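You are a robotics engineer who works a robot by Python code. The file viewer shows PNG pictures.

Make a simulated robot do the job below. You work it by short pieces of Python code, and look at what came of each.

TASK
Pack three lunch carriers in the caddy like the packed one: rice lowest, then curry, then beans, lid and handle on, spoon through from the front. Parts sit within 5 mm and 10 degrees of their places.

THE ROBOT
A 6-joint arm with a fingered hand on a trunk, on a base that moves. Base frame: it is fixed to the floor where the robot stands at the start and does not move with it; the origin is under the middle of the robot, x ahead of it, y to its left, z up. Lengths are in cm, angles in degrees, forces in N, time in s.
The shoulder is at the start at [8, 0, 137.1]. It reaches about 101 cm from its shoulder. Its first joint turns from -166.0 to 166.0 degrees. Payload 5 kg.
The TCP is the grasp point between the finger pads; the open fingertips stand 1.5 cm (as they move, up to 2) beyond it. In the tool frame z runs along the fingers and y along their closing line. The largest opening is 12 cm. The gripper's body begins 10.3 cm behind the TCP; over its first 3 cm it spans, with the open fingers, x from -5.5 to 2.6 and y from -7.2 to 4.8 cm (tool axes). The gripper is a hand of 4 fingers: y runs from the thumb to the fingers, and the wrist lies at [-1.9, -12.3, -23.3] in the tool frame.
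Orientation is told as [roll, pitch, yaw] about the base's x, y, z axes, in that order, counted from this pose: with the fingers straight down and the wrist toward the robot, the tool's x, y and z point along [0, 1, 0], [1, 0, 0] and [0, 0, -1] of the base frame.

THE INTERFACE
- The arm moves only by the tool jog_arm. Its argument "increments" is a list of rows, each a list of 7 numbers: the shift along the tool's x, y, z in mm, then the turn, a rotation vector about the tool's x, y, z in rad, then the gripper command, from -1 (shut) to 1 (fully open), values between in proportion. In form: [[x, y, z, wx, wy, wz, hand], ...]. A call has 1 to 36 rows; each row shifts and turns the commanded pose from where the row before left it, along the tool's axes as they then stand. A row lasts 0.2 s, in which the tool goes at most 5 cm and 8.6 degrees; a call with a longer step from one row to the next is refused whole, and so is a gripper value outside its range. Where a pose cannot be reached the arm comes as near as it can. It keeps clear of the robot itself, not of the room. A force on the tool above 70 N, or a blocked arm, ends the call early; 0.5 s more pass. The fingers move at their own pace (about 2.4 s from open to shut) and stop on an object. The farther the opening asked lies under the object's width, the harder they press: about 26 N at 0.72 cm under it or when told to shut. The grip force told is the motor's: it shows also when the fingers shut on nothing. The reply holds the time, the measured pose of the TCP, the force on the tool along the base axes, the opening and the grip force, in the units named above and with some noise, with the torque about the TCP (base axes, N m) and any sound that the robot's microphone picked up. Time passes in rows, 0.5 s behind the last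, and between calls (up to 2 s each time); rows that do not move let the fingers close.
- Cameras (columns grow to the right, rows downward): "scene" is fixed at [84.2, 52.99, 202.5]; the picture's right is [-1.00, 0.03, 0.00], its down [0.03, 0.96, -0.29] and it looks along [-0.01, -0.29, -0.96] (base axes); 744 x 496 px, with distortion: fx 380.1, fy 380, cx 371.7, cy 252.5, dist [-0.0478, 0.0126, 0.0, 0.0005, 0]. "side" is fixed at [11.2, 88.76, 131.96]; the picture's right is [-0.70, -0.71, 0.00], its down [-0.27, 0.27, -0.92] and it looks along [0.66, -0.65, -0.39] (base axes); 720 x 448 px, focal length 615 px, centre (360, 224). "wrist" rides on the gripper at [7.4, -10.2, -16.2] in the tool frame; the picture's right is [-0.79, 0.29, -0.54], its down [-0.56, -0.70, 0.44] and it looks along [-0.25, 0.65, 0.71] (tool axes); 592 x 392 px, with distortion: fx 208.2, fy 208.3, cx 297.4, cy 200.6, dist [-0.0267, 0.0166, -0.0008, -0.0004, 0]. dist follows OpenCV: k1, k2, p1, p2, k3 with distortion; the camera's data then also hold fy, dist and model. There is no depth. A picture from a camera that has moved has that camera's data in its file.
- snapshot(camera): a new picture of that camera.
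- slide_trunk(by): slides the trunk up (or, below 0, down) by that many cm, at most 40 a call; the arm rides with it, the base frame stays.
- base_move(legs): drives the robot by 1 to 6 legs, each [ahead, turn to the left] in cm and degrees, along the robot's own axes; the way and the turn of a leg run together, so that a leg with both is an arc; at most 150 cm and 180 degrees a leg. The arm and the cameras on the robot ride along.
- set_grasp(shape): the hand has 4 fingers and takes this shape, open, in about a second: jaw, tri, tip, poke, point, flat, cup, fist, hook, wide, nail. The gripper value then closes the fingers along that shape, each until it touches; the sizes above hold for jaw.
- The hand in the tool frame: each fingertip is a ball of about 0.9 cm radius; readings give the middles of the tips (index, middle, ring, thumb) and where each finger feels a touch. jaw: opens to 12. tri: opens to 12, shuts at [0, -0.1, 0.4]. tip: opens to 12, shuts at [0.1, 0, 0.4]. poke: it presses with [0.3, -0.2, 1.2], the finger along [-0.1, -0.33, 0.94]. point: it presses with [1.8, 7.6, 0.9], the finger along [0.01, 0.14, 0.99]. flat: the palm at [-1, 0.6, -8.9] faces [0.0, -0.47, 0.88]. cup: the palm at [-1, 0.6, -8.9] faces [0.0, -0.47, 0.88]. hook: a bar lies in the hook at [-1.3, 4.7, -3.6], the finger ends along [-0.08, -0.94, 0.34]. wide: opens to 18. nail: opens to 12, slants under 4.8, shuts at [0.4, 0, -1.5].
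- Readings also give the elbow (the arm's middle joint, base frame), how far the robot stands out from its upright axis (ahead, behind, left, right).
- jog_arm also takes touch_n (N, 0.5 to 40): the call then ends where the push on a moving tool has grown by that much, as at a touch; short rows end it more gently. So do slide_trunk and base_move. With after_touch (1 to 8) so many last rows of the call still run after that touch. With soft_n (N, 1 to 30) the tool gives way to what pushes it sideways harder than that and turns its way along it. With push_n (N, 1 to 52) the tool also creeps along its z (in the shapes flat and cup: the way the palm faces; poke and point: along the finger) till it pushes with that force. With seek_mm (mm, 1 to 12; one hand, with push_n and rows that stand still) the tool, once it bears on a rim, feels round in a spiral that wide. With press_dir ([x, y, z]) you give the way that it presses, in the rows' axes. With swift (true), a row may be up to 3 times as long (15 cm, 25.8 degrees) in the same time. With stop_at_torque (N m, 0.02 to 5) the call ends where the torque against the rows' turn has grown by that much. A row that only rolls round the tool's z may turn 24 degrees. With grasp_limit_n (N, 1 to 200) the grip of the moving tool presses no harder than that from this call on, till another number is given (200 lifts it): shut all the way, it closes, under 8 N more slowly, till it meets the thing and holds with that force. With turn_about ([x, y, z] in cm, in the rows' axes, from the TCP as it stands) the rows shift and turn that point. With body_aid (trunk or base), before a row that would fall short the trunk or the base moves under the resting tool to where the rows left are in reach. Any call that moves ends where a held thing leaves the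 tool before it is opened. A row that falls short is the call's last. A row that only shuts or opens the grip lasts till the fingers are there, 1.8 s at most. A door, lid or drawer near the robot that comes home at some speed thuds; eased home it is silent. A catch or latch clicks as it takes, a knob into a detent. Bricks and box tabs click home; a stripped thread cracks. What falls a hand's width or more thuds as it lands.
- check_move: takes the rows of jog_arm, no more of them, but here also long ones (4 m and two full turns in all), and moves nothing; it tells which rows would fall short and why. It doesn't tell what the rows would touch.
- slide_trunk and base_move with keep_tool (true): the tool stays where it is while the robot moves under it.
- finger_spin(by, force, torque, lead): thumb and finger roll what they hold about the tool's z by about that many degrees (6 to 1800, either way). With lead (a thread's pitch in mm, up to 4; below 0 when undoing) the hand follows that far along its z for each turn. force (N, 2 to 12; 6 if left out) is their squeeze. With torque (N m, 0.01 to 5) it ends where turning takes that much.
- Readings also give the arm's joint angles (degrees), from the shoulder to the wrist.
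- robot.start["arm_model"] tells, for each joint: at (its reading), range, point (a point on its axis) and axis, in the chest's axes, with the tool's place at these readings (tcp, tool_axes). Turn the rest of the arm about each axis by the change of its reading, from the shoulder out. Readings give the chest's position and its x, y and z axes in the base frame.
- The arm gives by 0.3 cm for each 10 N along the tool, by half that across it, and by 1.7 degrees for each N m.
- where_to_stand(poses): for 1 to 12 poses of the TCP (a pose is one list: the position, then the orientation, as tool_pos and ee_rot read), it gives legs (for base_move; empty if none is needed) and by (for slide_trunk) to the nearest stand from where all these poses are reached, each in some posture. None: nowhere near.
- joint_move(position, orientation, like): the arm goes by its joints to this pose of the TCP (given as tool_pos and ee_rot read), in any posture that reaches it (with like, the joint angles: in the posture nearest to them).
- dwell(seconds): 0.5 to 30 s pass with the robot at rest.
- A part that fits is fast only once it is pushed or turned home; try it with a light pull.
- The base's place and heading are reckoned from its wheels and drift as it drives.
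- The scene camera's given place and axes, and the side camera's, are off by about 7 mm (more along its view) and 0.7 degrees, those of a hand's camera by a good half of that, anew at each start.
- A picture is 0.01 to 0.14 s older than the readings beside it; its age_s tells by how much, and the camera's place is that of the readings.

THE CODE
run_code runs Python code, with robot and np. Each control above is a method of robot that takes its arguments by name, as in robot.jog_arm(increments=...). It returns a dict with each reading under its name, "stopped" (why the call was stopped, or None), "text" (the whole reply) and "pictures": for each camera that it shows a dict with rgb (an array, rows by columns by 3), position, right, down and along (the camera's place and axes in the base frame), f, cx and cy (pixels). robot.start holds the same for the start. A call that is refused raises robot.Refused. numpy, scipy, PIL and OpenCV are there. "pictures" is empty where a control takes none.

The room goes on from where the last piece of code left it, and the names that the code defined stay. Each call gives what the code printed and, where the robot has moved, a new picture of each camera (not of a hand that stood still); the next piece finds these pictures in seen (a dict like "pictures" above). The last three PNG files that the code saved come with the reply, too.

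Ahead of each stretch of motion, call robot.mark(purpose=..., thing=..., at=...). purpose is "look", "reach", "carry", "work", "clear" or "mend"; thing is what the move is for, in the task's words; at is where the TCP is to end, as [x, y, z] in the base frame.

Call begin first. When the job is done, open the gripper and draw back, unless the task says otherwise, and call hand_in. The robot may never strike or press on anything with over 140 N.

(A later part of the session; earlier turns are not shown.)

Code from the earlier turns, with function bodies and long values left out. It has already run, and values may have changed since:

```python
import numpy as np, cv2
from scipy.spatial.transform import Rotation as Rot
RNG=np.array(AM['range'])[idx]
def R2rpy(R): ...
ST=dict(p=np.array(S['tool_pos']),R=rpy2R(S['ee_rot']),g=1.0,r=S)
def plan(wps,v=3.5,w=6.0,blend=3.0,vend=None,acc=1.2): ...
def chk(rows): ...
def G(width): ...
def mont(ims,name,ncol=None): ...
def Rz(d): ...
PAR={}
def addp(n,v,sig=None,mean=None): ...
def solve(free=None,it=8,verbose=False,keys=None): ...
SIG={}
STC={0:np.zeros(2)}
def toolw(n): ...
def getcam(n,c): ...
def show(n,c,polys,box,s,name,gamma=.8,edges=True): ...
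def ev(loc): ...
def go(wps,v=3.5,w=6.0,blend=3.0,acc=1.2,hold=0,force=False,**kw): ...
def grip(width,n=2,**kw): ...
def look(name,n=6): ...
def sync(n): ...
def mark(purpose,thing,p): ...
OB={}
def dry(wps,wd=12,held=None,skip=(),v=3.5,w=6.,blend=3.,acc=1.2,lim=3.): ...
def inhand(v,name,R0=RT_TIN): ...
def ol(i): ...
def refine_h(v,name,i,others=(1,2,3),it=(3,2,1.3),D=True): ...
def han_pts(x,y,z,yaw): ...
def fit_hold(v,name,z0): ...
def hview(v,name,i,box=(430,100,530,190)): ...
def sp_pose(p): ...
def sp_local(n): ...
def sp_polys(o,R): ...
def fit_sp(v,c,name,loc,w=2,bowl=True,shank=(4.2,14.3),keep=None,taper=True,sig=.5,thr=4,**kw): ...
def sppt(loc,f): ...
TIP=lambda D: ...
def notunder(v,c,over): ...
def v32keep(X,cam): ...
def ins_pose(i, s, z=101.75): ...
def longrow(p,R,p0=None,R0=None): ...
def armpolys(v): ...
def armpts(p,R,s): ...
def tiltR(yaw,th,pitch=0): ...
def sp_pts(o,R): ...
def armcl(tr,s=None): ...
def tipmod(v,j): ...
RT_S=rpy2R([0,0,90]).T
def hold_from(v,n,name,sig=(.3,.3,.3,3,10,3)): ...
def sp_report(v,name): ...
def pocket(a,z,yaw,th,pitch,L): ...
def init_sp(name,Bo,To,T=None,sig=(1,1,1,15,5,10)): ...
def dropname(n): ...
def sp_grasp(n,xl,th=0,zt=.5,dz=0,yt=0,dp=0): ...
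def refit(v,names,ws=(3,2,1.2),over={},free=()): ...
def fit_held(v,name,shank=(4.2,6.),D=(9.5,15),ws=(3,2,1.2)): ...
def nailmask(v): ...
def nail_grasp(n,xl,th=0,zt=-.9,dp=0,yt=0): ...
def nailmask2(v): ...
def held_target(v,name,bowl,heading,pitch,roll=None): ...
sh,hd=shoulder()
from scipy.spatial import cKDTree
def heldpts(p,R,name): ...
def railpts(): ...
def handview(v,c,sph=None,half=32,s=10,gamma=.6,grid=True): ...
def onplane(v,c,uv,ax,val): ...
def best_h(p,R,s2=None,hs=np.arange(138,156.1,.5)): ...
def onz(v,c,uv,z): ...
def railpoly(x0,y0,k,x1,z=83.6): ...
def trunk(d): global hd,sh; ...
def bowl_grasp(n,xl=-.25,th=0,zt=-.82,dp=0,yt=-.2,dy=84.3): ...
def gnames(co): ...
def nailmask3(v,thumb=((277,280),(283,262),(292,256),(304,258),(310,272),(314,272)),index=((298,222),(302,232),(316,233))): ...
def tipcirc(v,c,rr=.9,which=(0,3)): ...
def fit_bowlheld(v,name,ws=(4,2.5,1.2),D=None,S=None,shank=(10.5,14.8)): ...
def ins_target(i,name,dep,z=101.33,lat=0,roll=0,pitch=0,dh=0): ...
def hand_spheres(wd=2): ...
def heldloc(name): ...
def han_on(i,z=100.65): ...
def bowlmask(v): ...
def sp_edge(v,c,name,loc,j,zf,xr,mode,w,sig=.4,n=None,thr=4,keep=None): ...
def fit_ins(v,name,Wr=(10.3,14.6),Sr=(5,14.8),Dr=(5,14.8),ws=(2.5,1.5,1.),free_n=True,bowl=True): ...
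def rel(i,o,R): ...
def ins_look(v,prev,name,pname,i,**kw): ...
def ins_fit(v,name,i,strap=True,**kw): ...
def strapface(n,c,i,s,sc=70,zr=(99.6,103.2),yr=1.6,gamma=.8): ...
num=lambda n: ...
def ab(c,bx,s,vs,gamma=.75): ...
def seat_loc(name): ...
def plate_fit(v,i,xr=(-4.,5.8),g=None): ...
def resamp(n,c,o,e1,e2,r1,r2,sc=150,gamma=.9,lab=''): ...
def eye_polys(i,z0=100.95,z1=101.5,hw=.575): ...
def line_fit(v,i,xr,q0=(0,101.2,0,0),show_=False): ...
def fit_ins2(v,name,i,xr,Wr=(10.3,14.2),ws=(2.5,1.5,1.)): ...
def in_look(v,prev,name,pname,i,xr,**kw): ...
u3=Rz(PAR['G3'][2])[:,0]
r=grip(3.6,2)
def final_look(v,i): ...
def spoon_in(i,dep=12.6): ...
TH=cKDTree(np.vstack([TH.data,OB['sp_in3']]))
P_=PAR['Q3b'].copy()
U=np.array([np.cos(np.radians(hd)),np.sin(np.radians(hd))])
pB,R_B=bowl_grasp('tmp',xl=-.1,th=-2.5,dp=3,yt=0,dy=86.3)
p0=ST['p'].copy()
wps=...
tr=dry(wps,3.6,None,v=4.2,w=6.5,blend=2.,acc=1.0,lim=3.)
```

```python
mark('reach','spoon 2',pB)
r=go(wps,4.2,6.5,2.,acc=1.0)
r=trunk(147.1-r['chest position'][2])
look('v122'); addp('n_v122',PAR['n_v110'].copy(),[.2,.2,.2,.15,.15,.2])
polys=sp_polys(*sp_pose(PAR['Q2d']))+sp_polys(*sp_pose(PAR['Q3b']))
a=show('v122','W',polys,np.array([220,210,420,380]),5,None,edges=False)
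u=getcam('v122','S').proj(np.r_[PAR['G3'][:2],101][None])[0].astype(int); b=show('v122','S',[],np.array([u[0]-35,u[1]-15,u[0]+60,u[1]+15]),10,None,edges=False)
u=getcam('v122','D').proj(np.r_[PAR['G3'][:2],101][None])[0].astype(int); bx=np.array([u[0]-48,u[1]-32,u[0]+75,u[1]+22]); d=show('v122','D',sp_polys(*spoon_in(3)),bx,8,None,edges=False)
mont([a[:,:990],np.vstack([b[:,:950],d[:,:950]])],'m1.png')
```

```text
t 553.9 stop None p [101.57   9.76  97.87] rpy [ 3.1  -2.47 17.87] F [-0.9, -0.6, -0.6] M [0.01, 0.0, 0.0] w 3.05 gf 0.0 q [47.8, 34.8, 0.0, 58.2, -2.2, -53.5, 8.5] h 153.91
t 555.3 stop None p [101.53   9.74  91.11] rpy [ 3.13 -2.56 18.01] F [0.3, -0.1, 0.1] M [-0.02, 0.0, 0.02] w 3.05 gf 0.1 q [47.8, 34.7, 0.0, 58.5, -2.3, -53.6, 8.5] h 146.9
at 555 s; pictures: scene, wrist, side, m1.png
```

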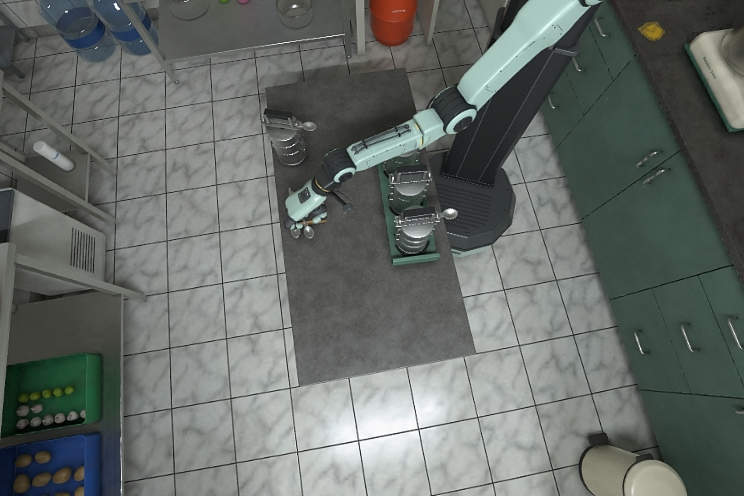

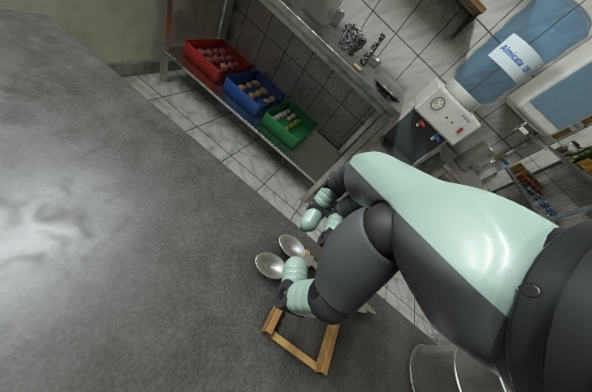

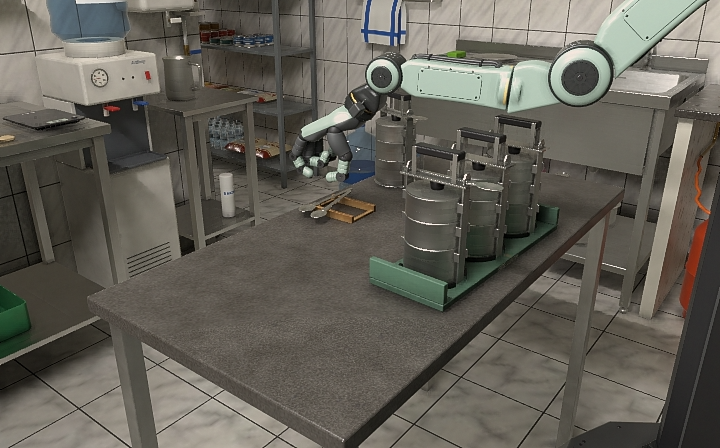

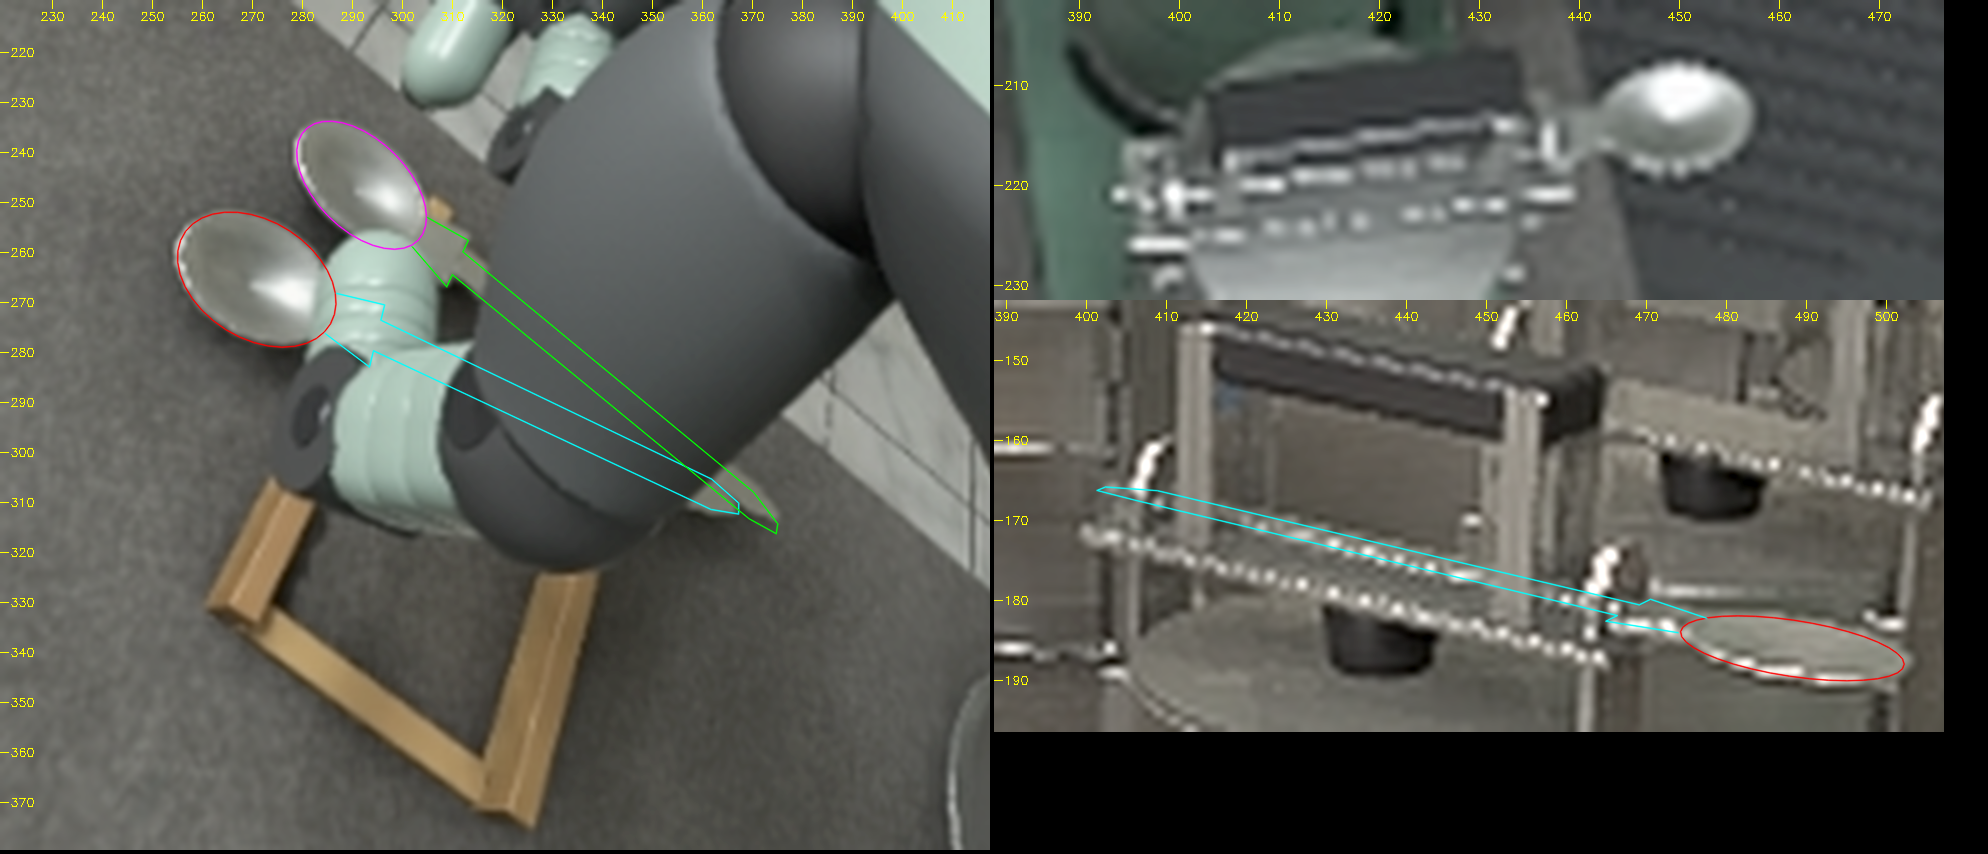

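```python
sync('v122')
wps=[(pB+[-.2,0,3],R_B,None),(pB+[0,0,.8],R_B,None)]
rows,tr=plan(wps,2.,4.,1.0,acc=.7); print(len(rows),chk(rows)); armcl(tr+[(pB,R_B)])
r=go(wps,2.,4.,1.0,acc=.7,hold=1); print(r['fingertips'])
look('v123'); addp('n_v123',PAR['n_v122'].copy(),[.15,.15,.15,.1,.1,.15])
nailmask3('v123',thumb=((278,280),(282,260),(291,253),(303,254),(310,268),(314,272)),index=((298,222),(302,234),(316,235)))
polys=sp_polys(*sp_pose(PAR['Q2d']))+sp_polys(*sp_pose(PAR['Q3b']))
a=show('v123','W',polys,np.array([260,190,425,340]),6,None,edges=False)
b=show('v123','D',polys+tipcirc('v123','D'),np.array([280,175,360,235]),12,None,edges=False)
mont([a[:,:990],b[:,:990]],'m1.png')
```

```text
7 every row is in reach
   arm over handles 1.9 (row 7) d 69.7..74.4 j6 52
t 557.1 stop None p [102.35   9.42  83.73] rpy [ 3.15 -2.52 17.73] F [0.3, 0.8, -0.1] M [0.01, -0.01, -0.02] w 3.05 gf 0.1 q [48.3, 40.1, 0.0, 35.8, -3.0, -36.4, 9.5] h 146.9
[[0.39, 2.46, -1.52], [-1.1, -0.4, -5.6], [-3.31, -0.8, -6.45], [0.3, -2.59, -1.53]]
at 557 s; pictures: scene, wrist, side, m1.png
```

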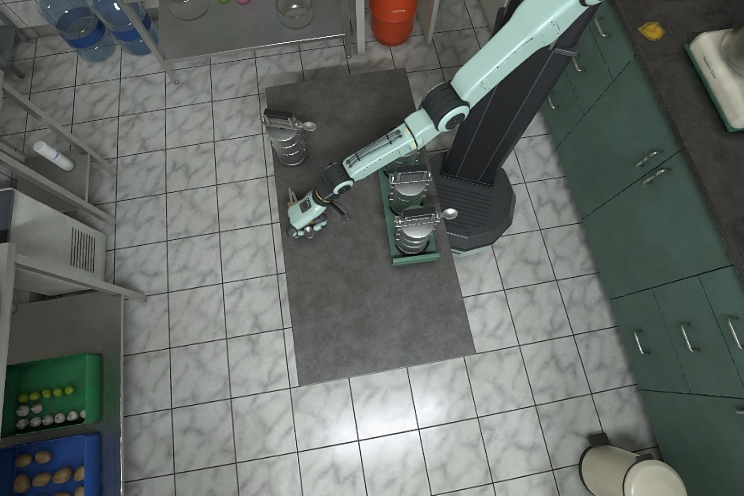

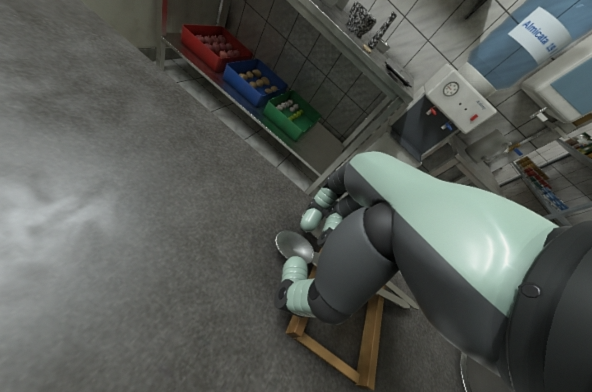

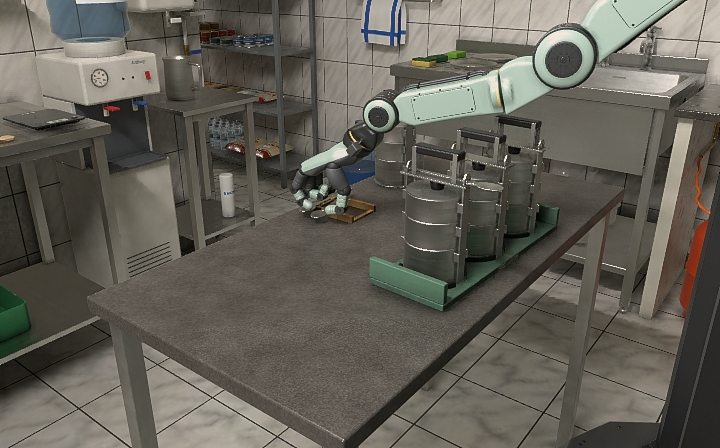

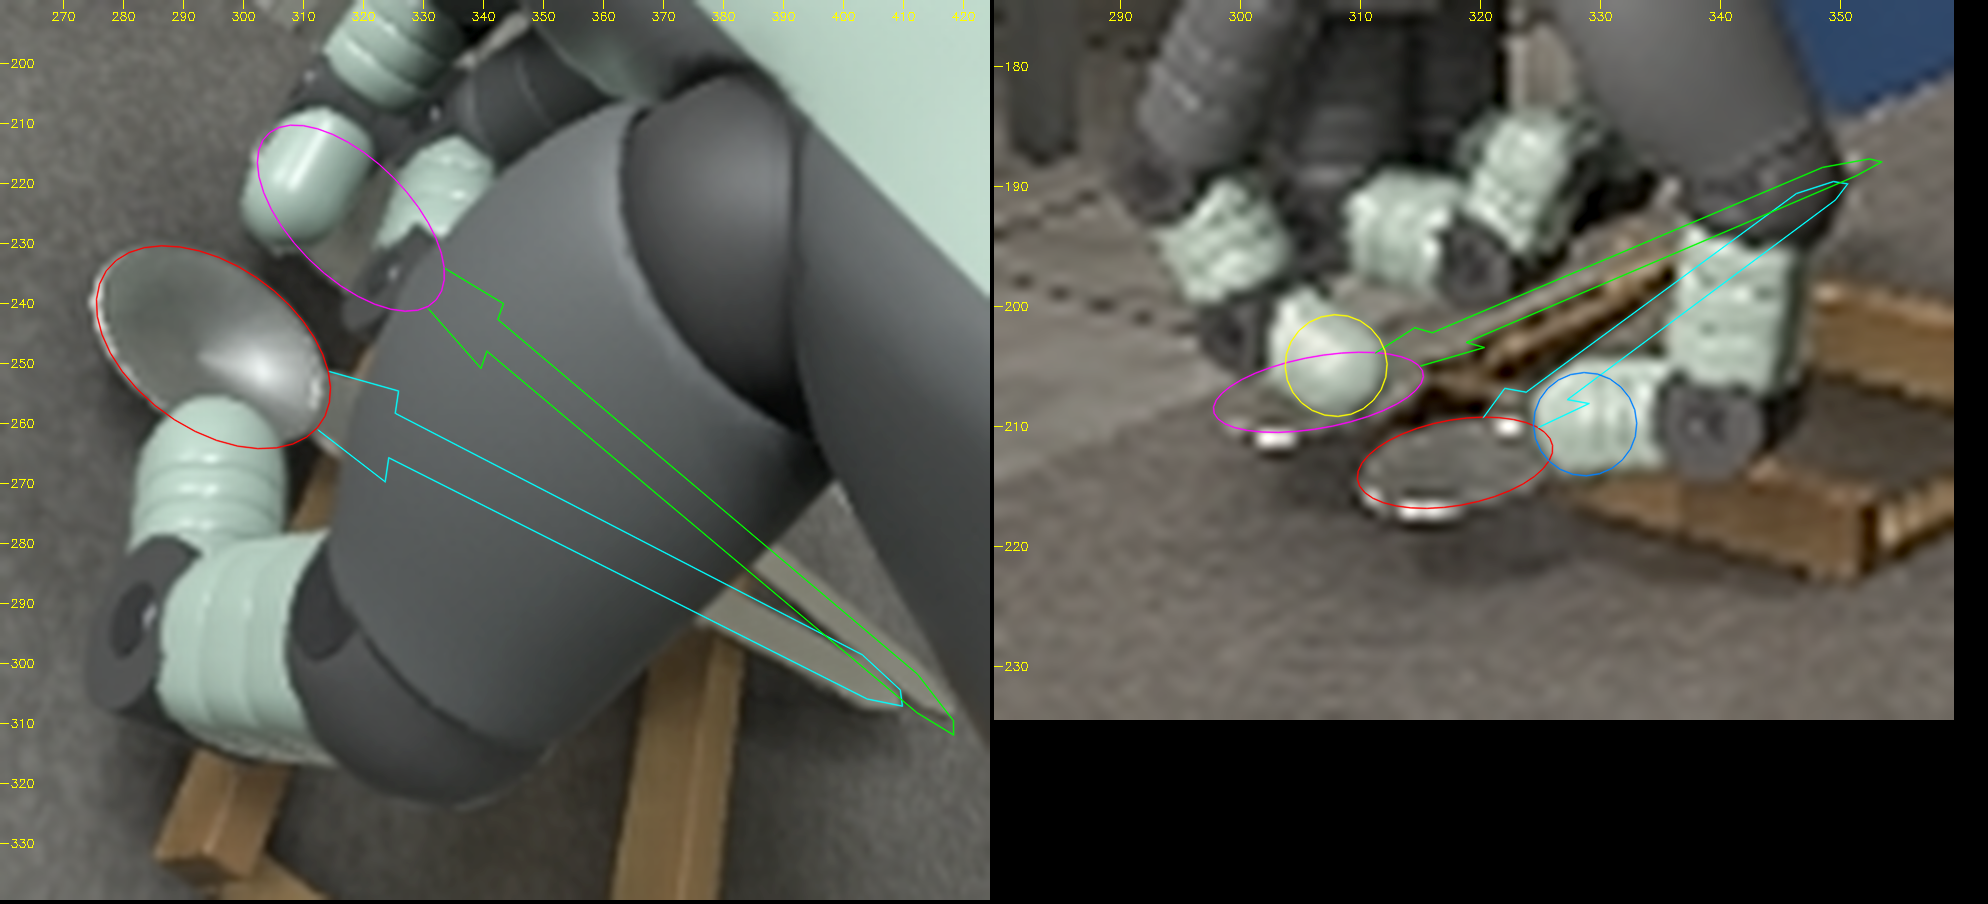

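```python
v='v123'
PAR['Q2d'][5]-=.6
for w in (3,2,1.2):
    fit_sp(v,'W','Q2d',sp_local('Q2d'),w,shank=None,taper=False,sig=.4)
    sp_edge(v,'W','Q2d',sp_local('Q2d'),(-1,'b'),0,(11,14.8),'any',w,.4)
    solve(['n_'+v,'Q2d'],it=3)
print(PAR['n_'+v],PAR['Q2d'],SIG['Q2d'],toolw(v)[0])
p_,R_=toolw(v); o_,Rs_=sp_pose(PAR['Q2d']); print('bowl in tool',R_.T@(o_-p_),Rot.from_matrix(R_.T@Rs_@RT_S.T).as_rotvec(degrees=True))
polys=sp_polys(*sp_pose(PAR['Q2d']))
a=show(v,'W',polys,np.array([260,210,425,330]),6,None,edges=True)
b=show(v,'D',polys[:1]+tipcirc(v,'D'),np.array([292,192,352,227]),16,None,edges=False)
mont([a[:,:990],b[:,:990]],'m1.png')
sync(v); P_=PAR['Q2d'].copy(); P_[3:5]=0; PAR['tmp']=P_; pB,R_B=bowl_grasp('tmp',xl=-.1,th=-2.5,dp=3,yt=-.05,dy=85.5); print(pB-ST['p'],R2rpy(R_B),R2rpy(ST['R'])); armcl([(pB,R_B)])
```

```text
[ 0.22  0.26 -0.1   0.02  0.01 -0.23] [102.56   9.91  83.71   0.81  -0.15 -69.14] [0.04 0.03 0.05 0.7  0.57 0.41] [102.56   9.67  83.63]
bowl in tool [ 0.23  0.07 -0.06] [ 1.79 -3.22 -3.31]
[ 0.13  0.06 -0.76] [ 3.   -2.5  16.36] [ 3.17 -2.51 17.5 ]
   arm over handles 1.8 (row 0) d 74.3..74.3 j6 32
at 557 s; pictures: m1.png
```

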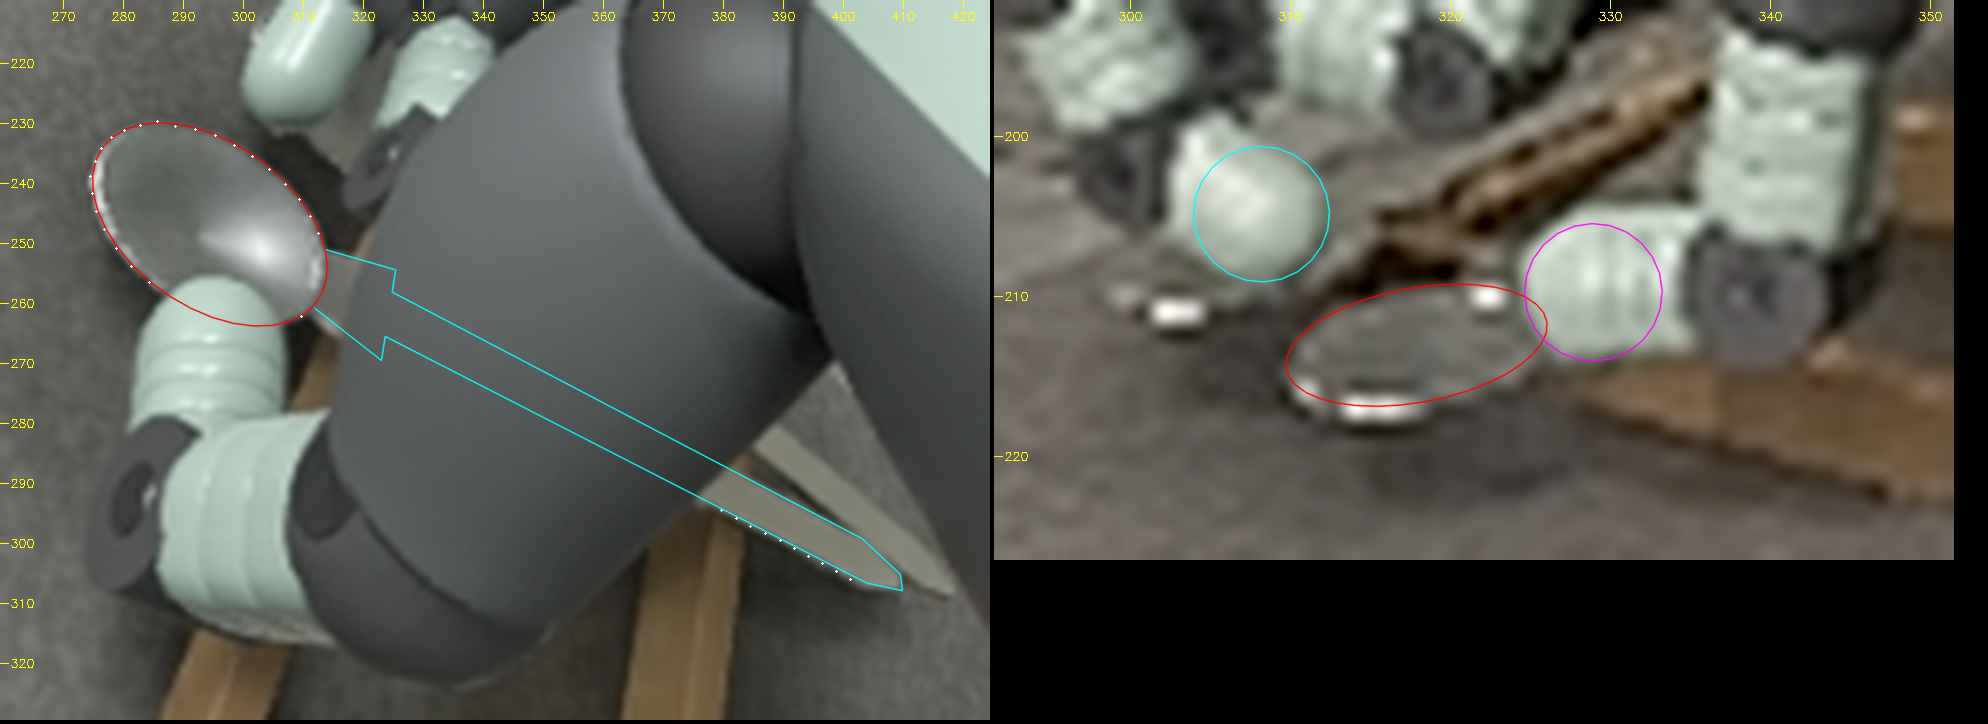

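```python
r=go([(pB,R_B,None)],.4,3.,acc=.4,touch_n=2.5)
if r['stopped'] is None:
    r=grip(0,2,grasp_limit_n=8)
v='v124'; look(v); addp('n_'+v,PAR['n_v123'].copy(),[.1]*6)
addp('hC1s',np.array([.25,-.14,-.62,0,-6,-5.]),[.3,.2,.2,4,5,4])
o,R=ev(inhand(v,'hC1s',RT_S))
polys=sp_polys(o,R)+sp_polys(*sp_pose(PAR['Q3b']))
a=show(v,'W',polys,np.array([260,200,425,330]),6,None,edges=False)
b=show(v,'D',polys[:1]+polys[2:3],np.array([285,180,365,235]),12,None,edges=False)
mont([a[:,:990],b[:,:990]],'m1.png')
```

```text
t 558.1 stop None p [102.52   9.32  82.89] rpy [ 2.68 -2.3  16.39] F [0.3, 0.7, 0.8] M [0.01, -0.06, 0.0] w 3.05 gf 0.0 q [48.0, 41.8, 0.0, 31.3, -5.6, -33.9, 12.7] h 146.9
t 559.6 stop None p [102.49   9.31  82.88] rpy [ 2.68 -2.29 16.41] F [0.5, 0.1, 0.5] M [0.0, -0.02, 0.02] w 2.06 gf 7.7 q [48.0, 41.7, 0.0, 31.4, -5.6, -34.0, 12.7] h 146.9
    mean force: [-0.08, 0.12, 0.17] | touch: [[0.25, 1.44, -0.66], -, -, [0.46, -1.54, -0.79]]
   tips [[0.43, 1.88, -1.43], [-1.06, -0.34, -6.38], [-3.3, -0.85, -7.38], [0.35, -2.17, -1.74]]
at 560 s; pictures: scene, wrist, side, m1.png
```

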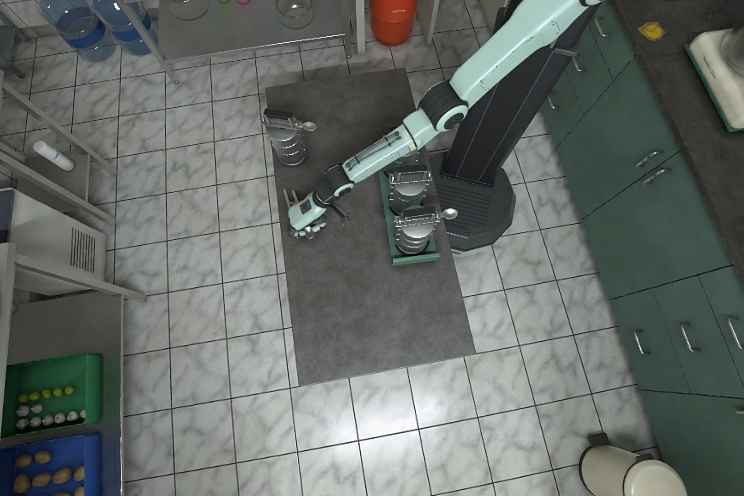

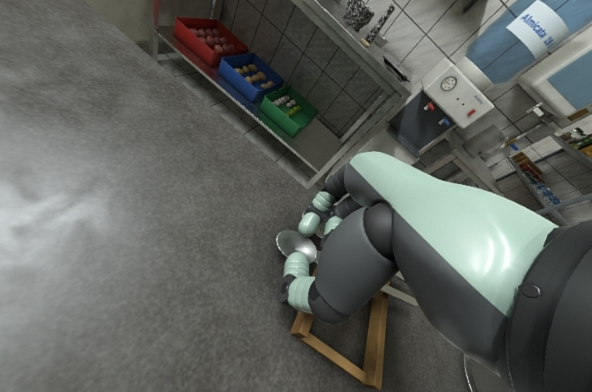

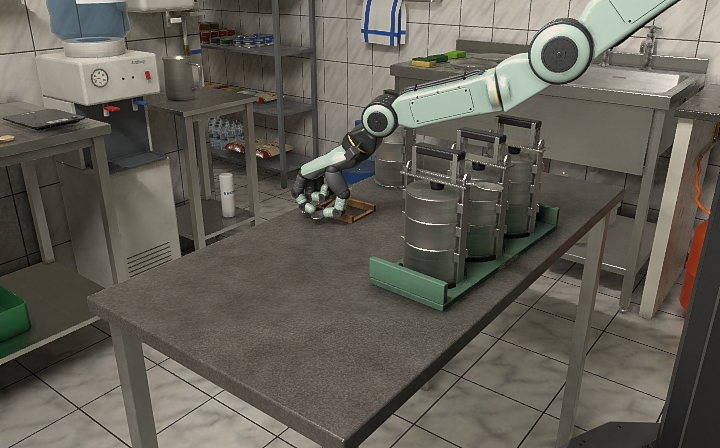

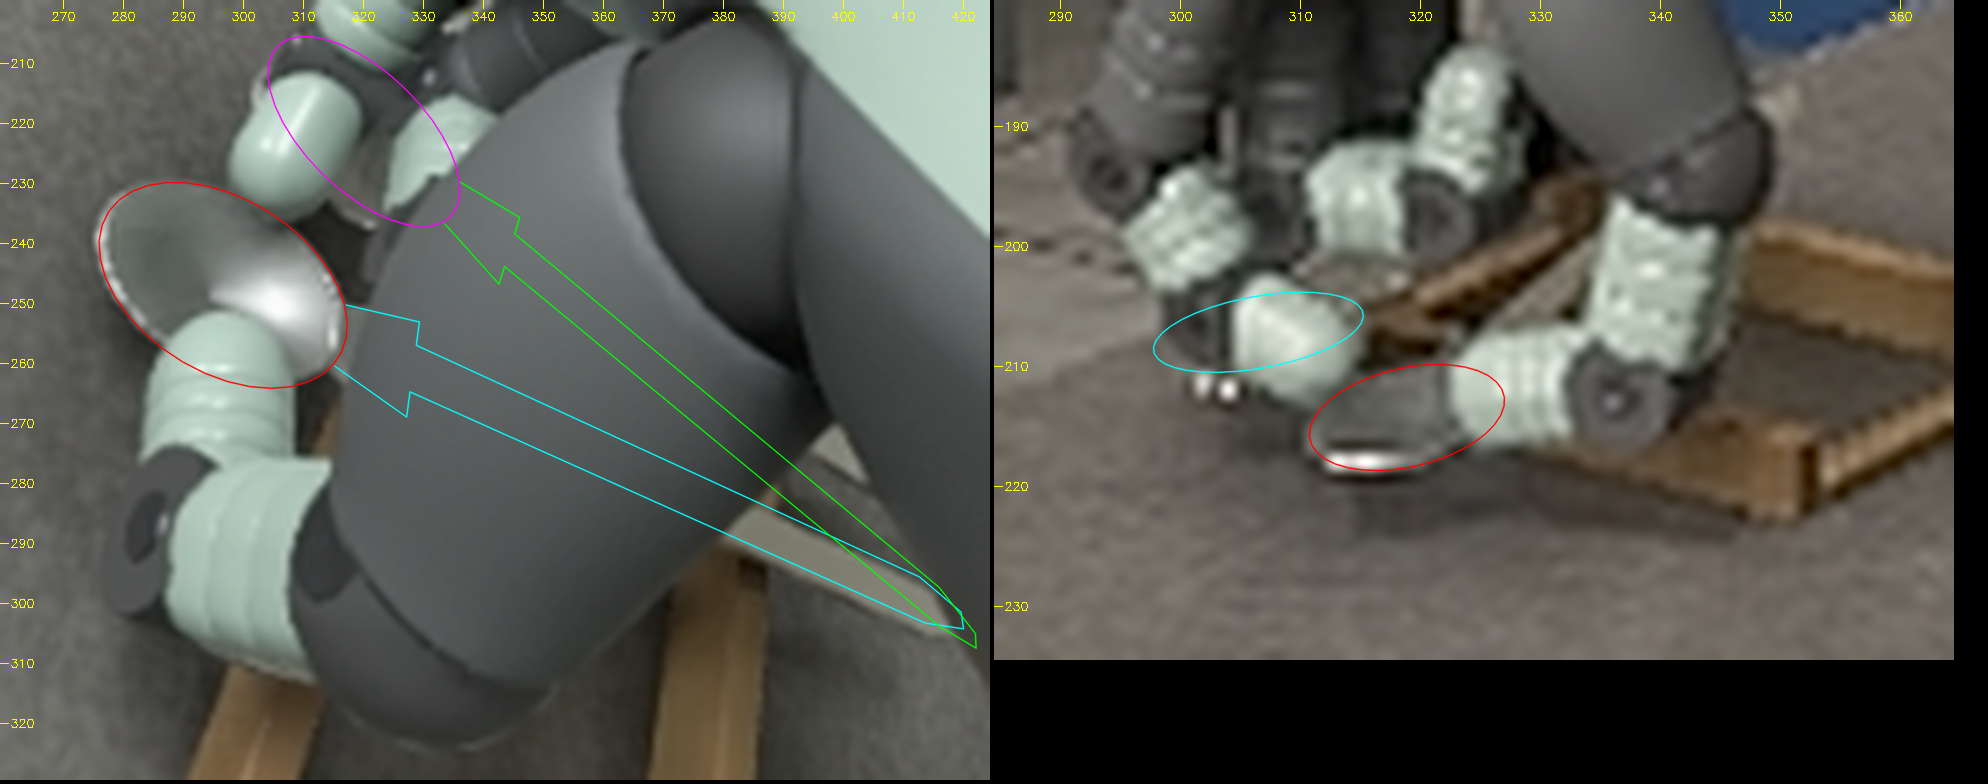

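```python
o,R=fit_bowlheld(v,'hC1s')
RLs=[railpoly(96.85,5.55,.125,108.8),railpoly(98.0,-2.3,.142,109.9)]
polys=sp_polys(o,R)+sp_polys(*sp_pose(PAR['Q3b']))+RLs
a=show(v,'S',polys,np.array([270,175,340,245]),14,None,edges=False)
b=show(v,'S',[],np.array([270,175,340,245]),14,None,edges=False)
mont([a[:,:990],b[:,:990]],'m1.png')
```

```text
hC1s [ 0.33 -0.13 -0.66  1.65 -5.69 -4.55] [0.05 0.09 0.13 1.45 1.49 0.9 ] 
  bowl [102.45   9.8   83.45] tip [108.2   -5.4   84.34] heading -69.29 pitch(down) -3.12 roll 0.6
at 560 s; pictures: m1.png
```

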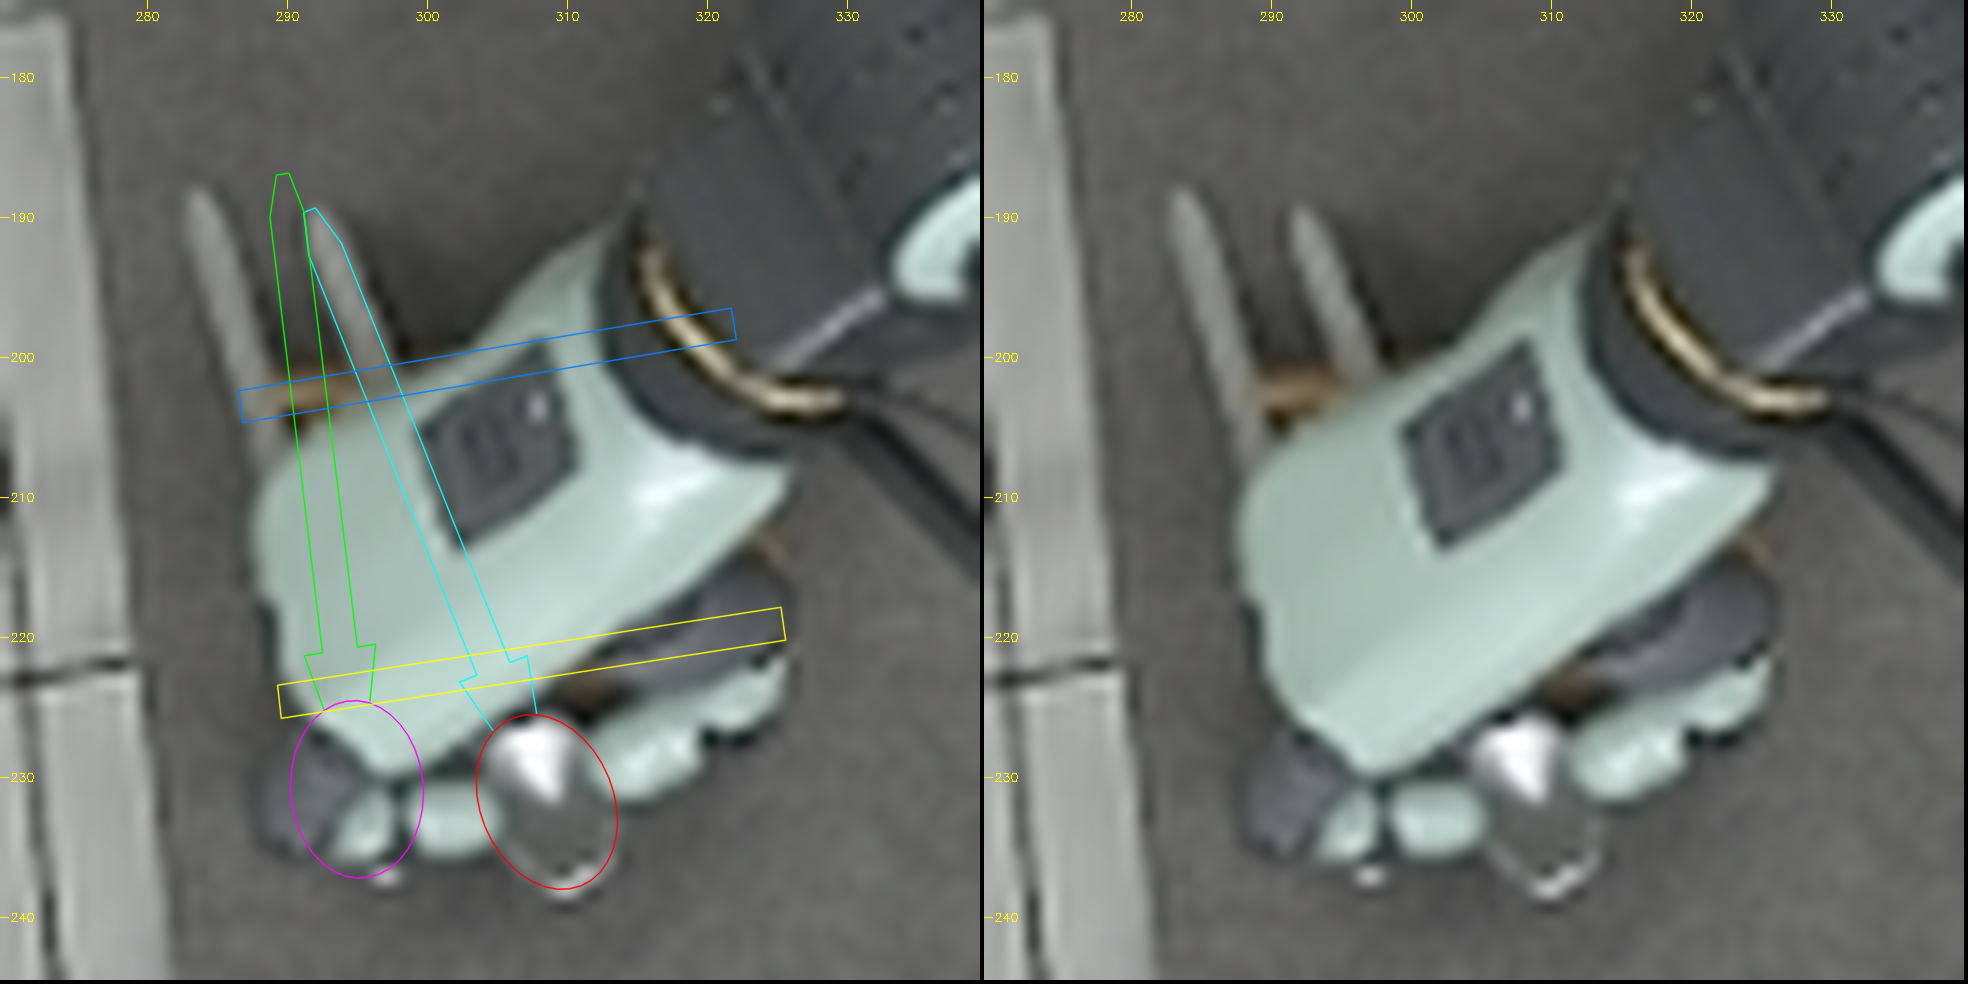

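```python
sync(v); p0=ST['p'].copy(); cy=ST['R'][:,1].copy(); cy[2]=0
mark('carry','spoon 2',ins_target(1,'hC1s',-2.6)[0])
wps=[(p0+.25*cy+[0,0,.04],None,None),(p0+.28*cy+[0,0,.5],None,None),(p0+.2*cy+[0,0,2.],None,None)]
rows,tr=plan(wps,.4,3.,.05,acc=.12); print(len(rows),np.round([t[0]-p0 for t in tr],2)); armcl(tr)
r=go(wps,.4,3.,.05,acc=.12,hold=1)
v='v125'; look(v); addp('n_'+v,PAR['n_v124'].copy(),[.1]*6); addp('hC1t',PAR['hC1s'].copy(),[.1,.1,.1,2,3,3])
o,R=fit_bowlheld(v,'hC1t')
polys=sp_polys(o,R)+sp_polys(*sp_pose(PAR['Q3b']))+RLs
a=show(v,'W',polys[:4],np.array([260,200,425,330]),6,None,edges=True)
b=show(v,'S',polys,np.array([270,175,340,245]),14,None,edges=False)
mont([a[:,:990],b[:,:990]],'m1.png')
```

```text
9 [[0.09 0.03 0.02]
 [0.24 0.07 0.11]
 [0.26 0.08 0.44]
 [0.25 0.07 0.84]
 [0.23 0.07 1.22]
 [0.22 0.06 1.54]
 [0.2  0.06 1.77]
 [0.2  0.06 1.93]
 [0.19 0.06 2.  ]]
   arm over handles 1.9 (row 0) d 73.4..74.5 j6 38
t 561.7 stop None p [102.79   9.52  84.83] rpy [ 2.7  -2.32 16.33] F [-0.8, 0.0, -0.5] M [-0.02, 0.0, 0.0] w 2.04 gf 7.6 q [48.0, 40.0, 0.0, 38.3, -4.9, -39.1, 11.9] h 146.9
    touch: [[0.16, 1.3, -0.67], -, -, [0.31, -1.51, -0.78]]
hC1t [ 0.34 -0.11 -0.64  3.01 -6.14 -3.77] [0.03 0.05 0.08 1.06 0.46 0.28] 
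  bowl [102.71   9.94  85.43] tip [108.27  -5.32  86.41] heading -69.97 pitch(down) -3.48 roll -0.7
at 562 s; pictures: scene, wrist, side, m1.png
```

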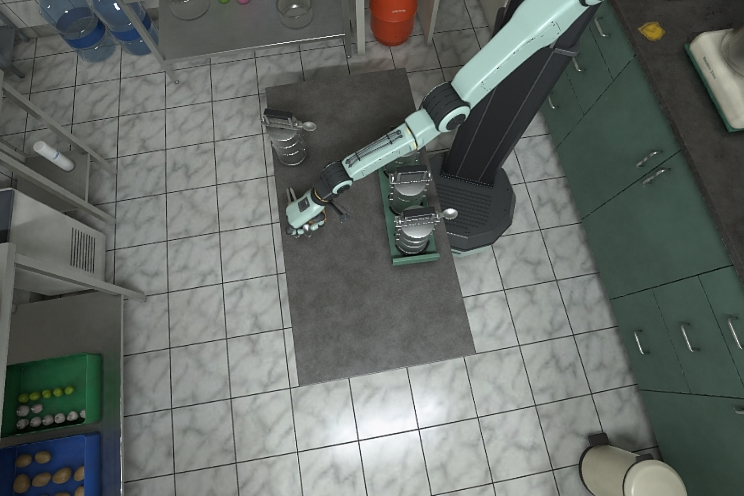

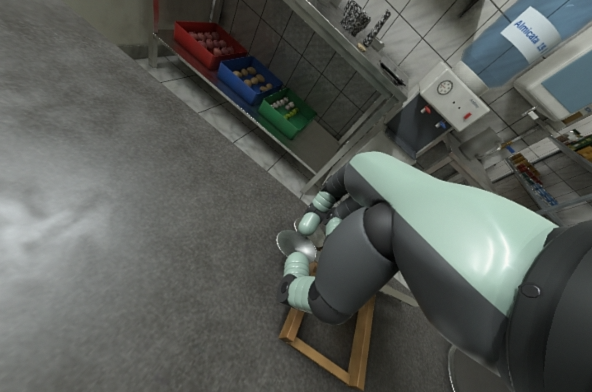

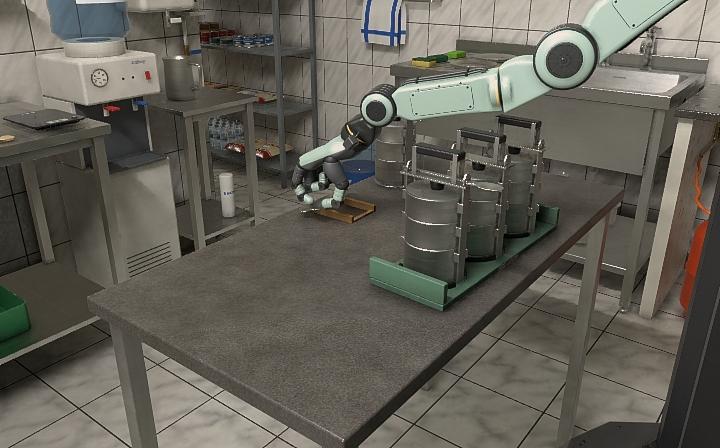

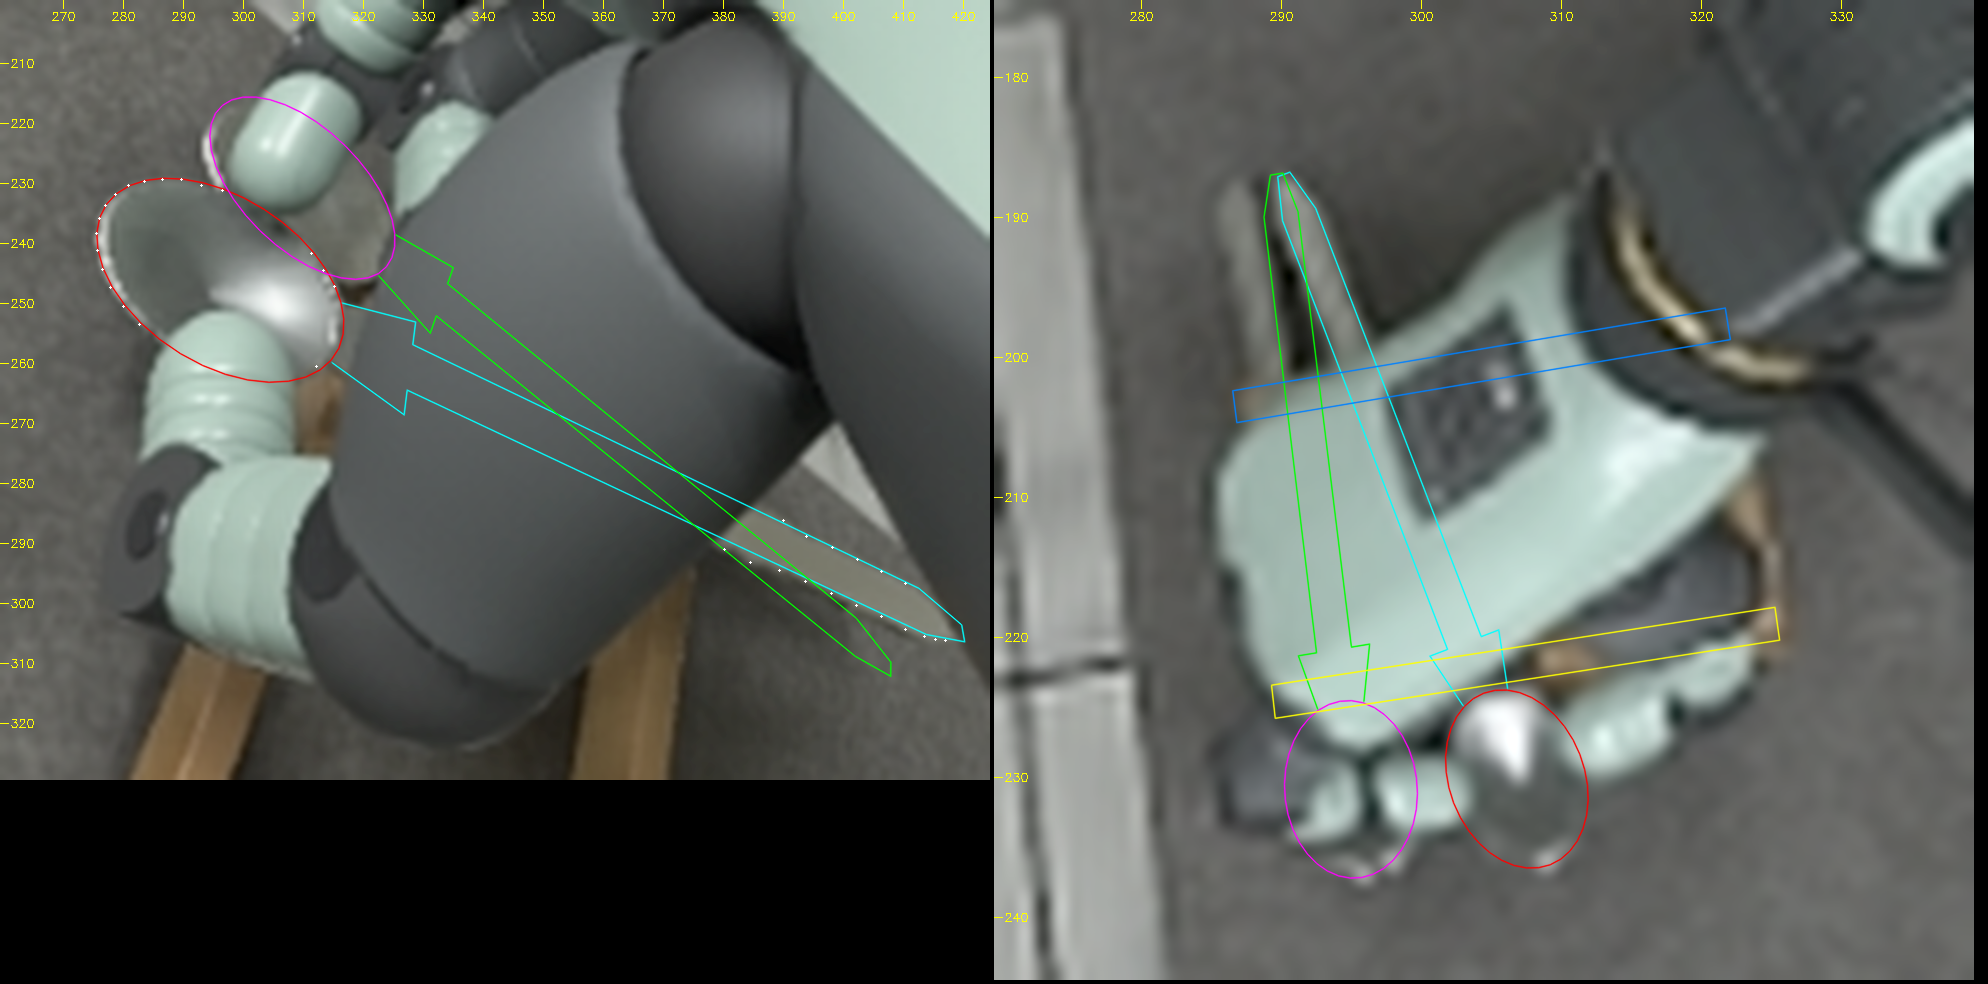

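```python
def j6tab(i,name,s,rolls=(-12,-6,0,6,12),deps=(-2.6,3,8,11.8)):
    for roll in rolls:
        out=[]
        for dep in deps:
            p,R=ins_target(i,name,dep,z=101.2,roll=roll); A,d,j6=armpts(p,R,s); out.append((round(d),round(j6,1)))
        print(' roll',roll,'tilt %.1f'%R2rpy(R)[1],out)
j6tab(1,'hC1t',np.r_[sh[:2],156.1])
for back in (6,12,16,20,24):
    print('back',back); j6tab(1,'hC1t',np.r_[sh[:2]-back*U,156.1],rolls=(0,))
print(robot.start['arm_model'] if False else RNG)
```

```text
roll -12 tilt 9.2 [(35, np.float64(110.7)), (38, np.float64(113.2)), (41, np.float64(114.4)), (44, np.float64(114.7))]
 roll -6 tilt 3.2 [(36, np.float64(113.8)), (39, np.float64(114.6)), (42, np.float64(114.9)), (45, np.float64(114.8))]
 roll 0 tilt -2.8 [(38, np.float64(117.5)), (40, np.float64(116.5)), (43, np.float64(115.8)), (46, np.float64(115.1))]
 roll 6 tilt -8.8 [(39, np.float64(121.2)), (42, np.float64(118.6)), (45, np.float64(116.9)), (47, np.float64(115.7))]
 roll 12 tilt -14.8 [(42, np.float64(124.8)), (44, np.float64(120.8)), (47, np.float64(118.1)), (49, np.float64(116.4))]
back 6
 roll 0 tilt -2.8 [(38, np.float64(105.9)), (41, np.float64(107.6)), (44, np.float64(108.4)), (47, np.float64(108.5))]
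back 12
 roll 0 tilt -2.8 [(39, np.float64(97.2)), (43, np.float64(100.6)), (46, np.float64(102.1)), (49, np.float64(102.6))]
back 16
 roll 0 tilt -2.8 [(41, np.float64(93.2)), (44, np.float64(96.8)), (47, np.float64(98.6)), (50, np.float64(99.1))]
back 20
 roll 0 tilt -2.8 [(42, np.float64(90.3)), (46, np.float64(93.7)), (49, np.float64(95.3)), (52, np.float64(95.8))]
back 24
 roll 0 tilt -2.8 [(44, np.float64(88.0)), (48, np.float64(91.0)), (51, np.float64(92.3)), (54, np.float64(92.7))]
[[-164.  164.]
 [ -66.  124.]
 [   2.  147.]
 [-164.  164.]
 [-115.  115.]
 [-172.  172.]]
at 562 s; pictures: none, as the robot has not moved
```

```python
print(PAR['st4'],STC)
sync('v125'); dh_=156.1-146.9
def test_ins(i,name,back,dh_,deps=(-3.2,3,12.6),roll=0):
    out=[]
    for dep in deps:
        p,R=ins_target(i,name,dep,z=101.2,roll=roll); p=p+np.r_[back*U,-dh_]
        out.append(robot.check_move(increments=[longrow(p,R)])['text'].split('\n')[0][:75])
    print(i,back,out)
for back in (3,5,7,9,12,16,20): test_ins(1,'hC1t',back,dh_,roll=-3)
```

```text
[ 0.9  -0.13  1.61] {0: array([0., 0.]), 1: array([13.94,  0.08]), 2: array([42.05, -0.12]), 3: array([ 35.38, -19.61]), 4: array([ 31.76, -30.13])}
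1 3 ['every row is in reach', 'every row is in reach', 'every row is in reach']
1 5 ['every row is in reach', 'every row is in reach', 'every row is in reach']
1 7 ['every row is in reach', 'every row is in reach', 'every row is in reach']
1 9 ['every row is in reach', 'every row is in reach', 'every row is in reach']
1 12 ["would fall short: row 1 (row 1: the arm would meet the robot's body; short ", 'every row is in reach', 'every row is in reach']
1 16 ["would fall short: row 1 (row 1: the arm would meet the robot's body; short ", 'every row is in reach', 'every row is in reach']
1 20 ['every row is in reach', 'every row is in reach', 'every row is in reach']
at 562 s; pictures: scene, wrist, side
```

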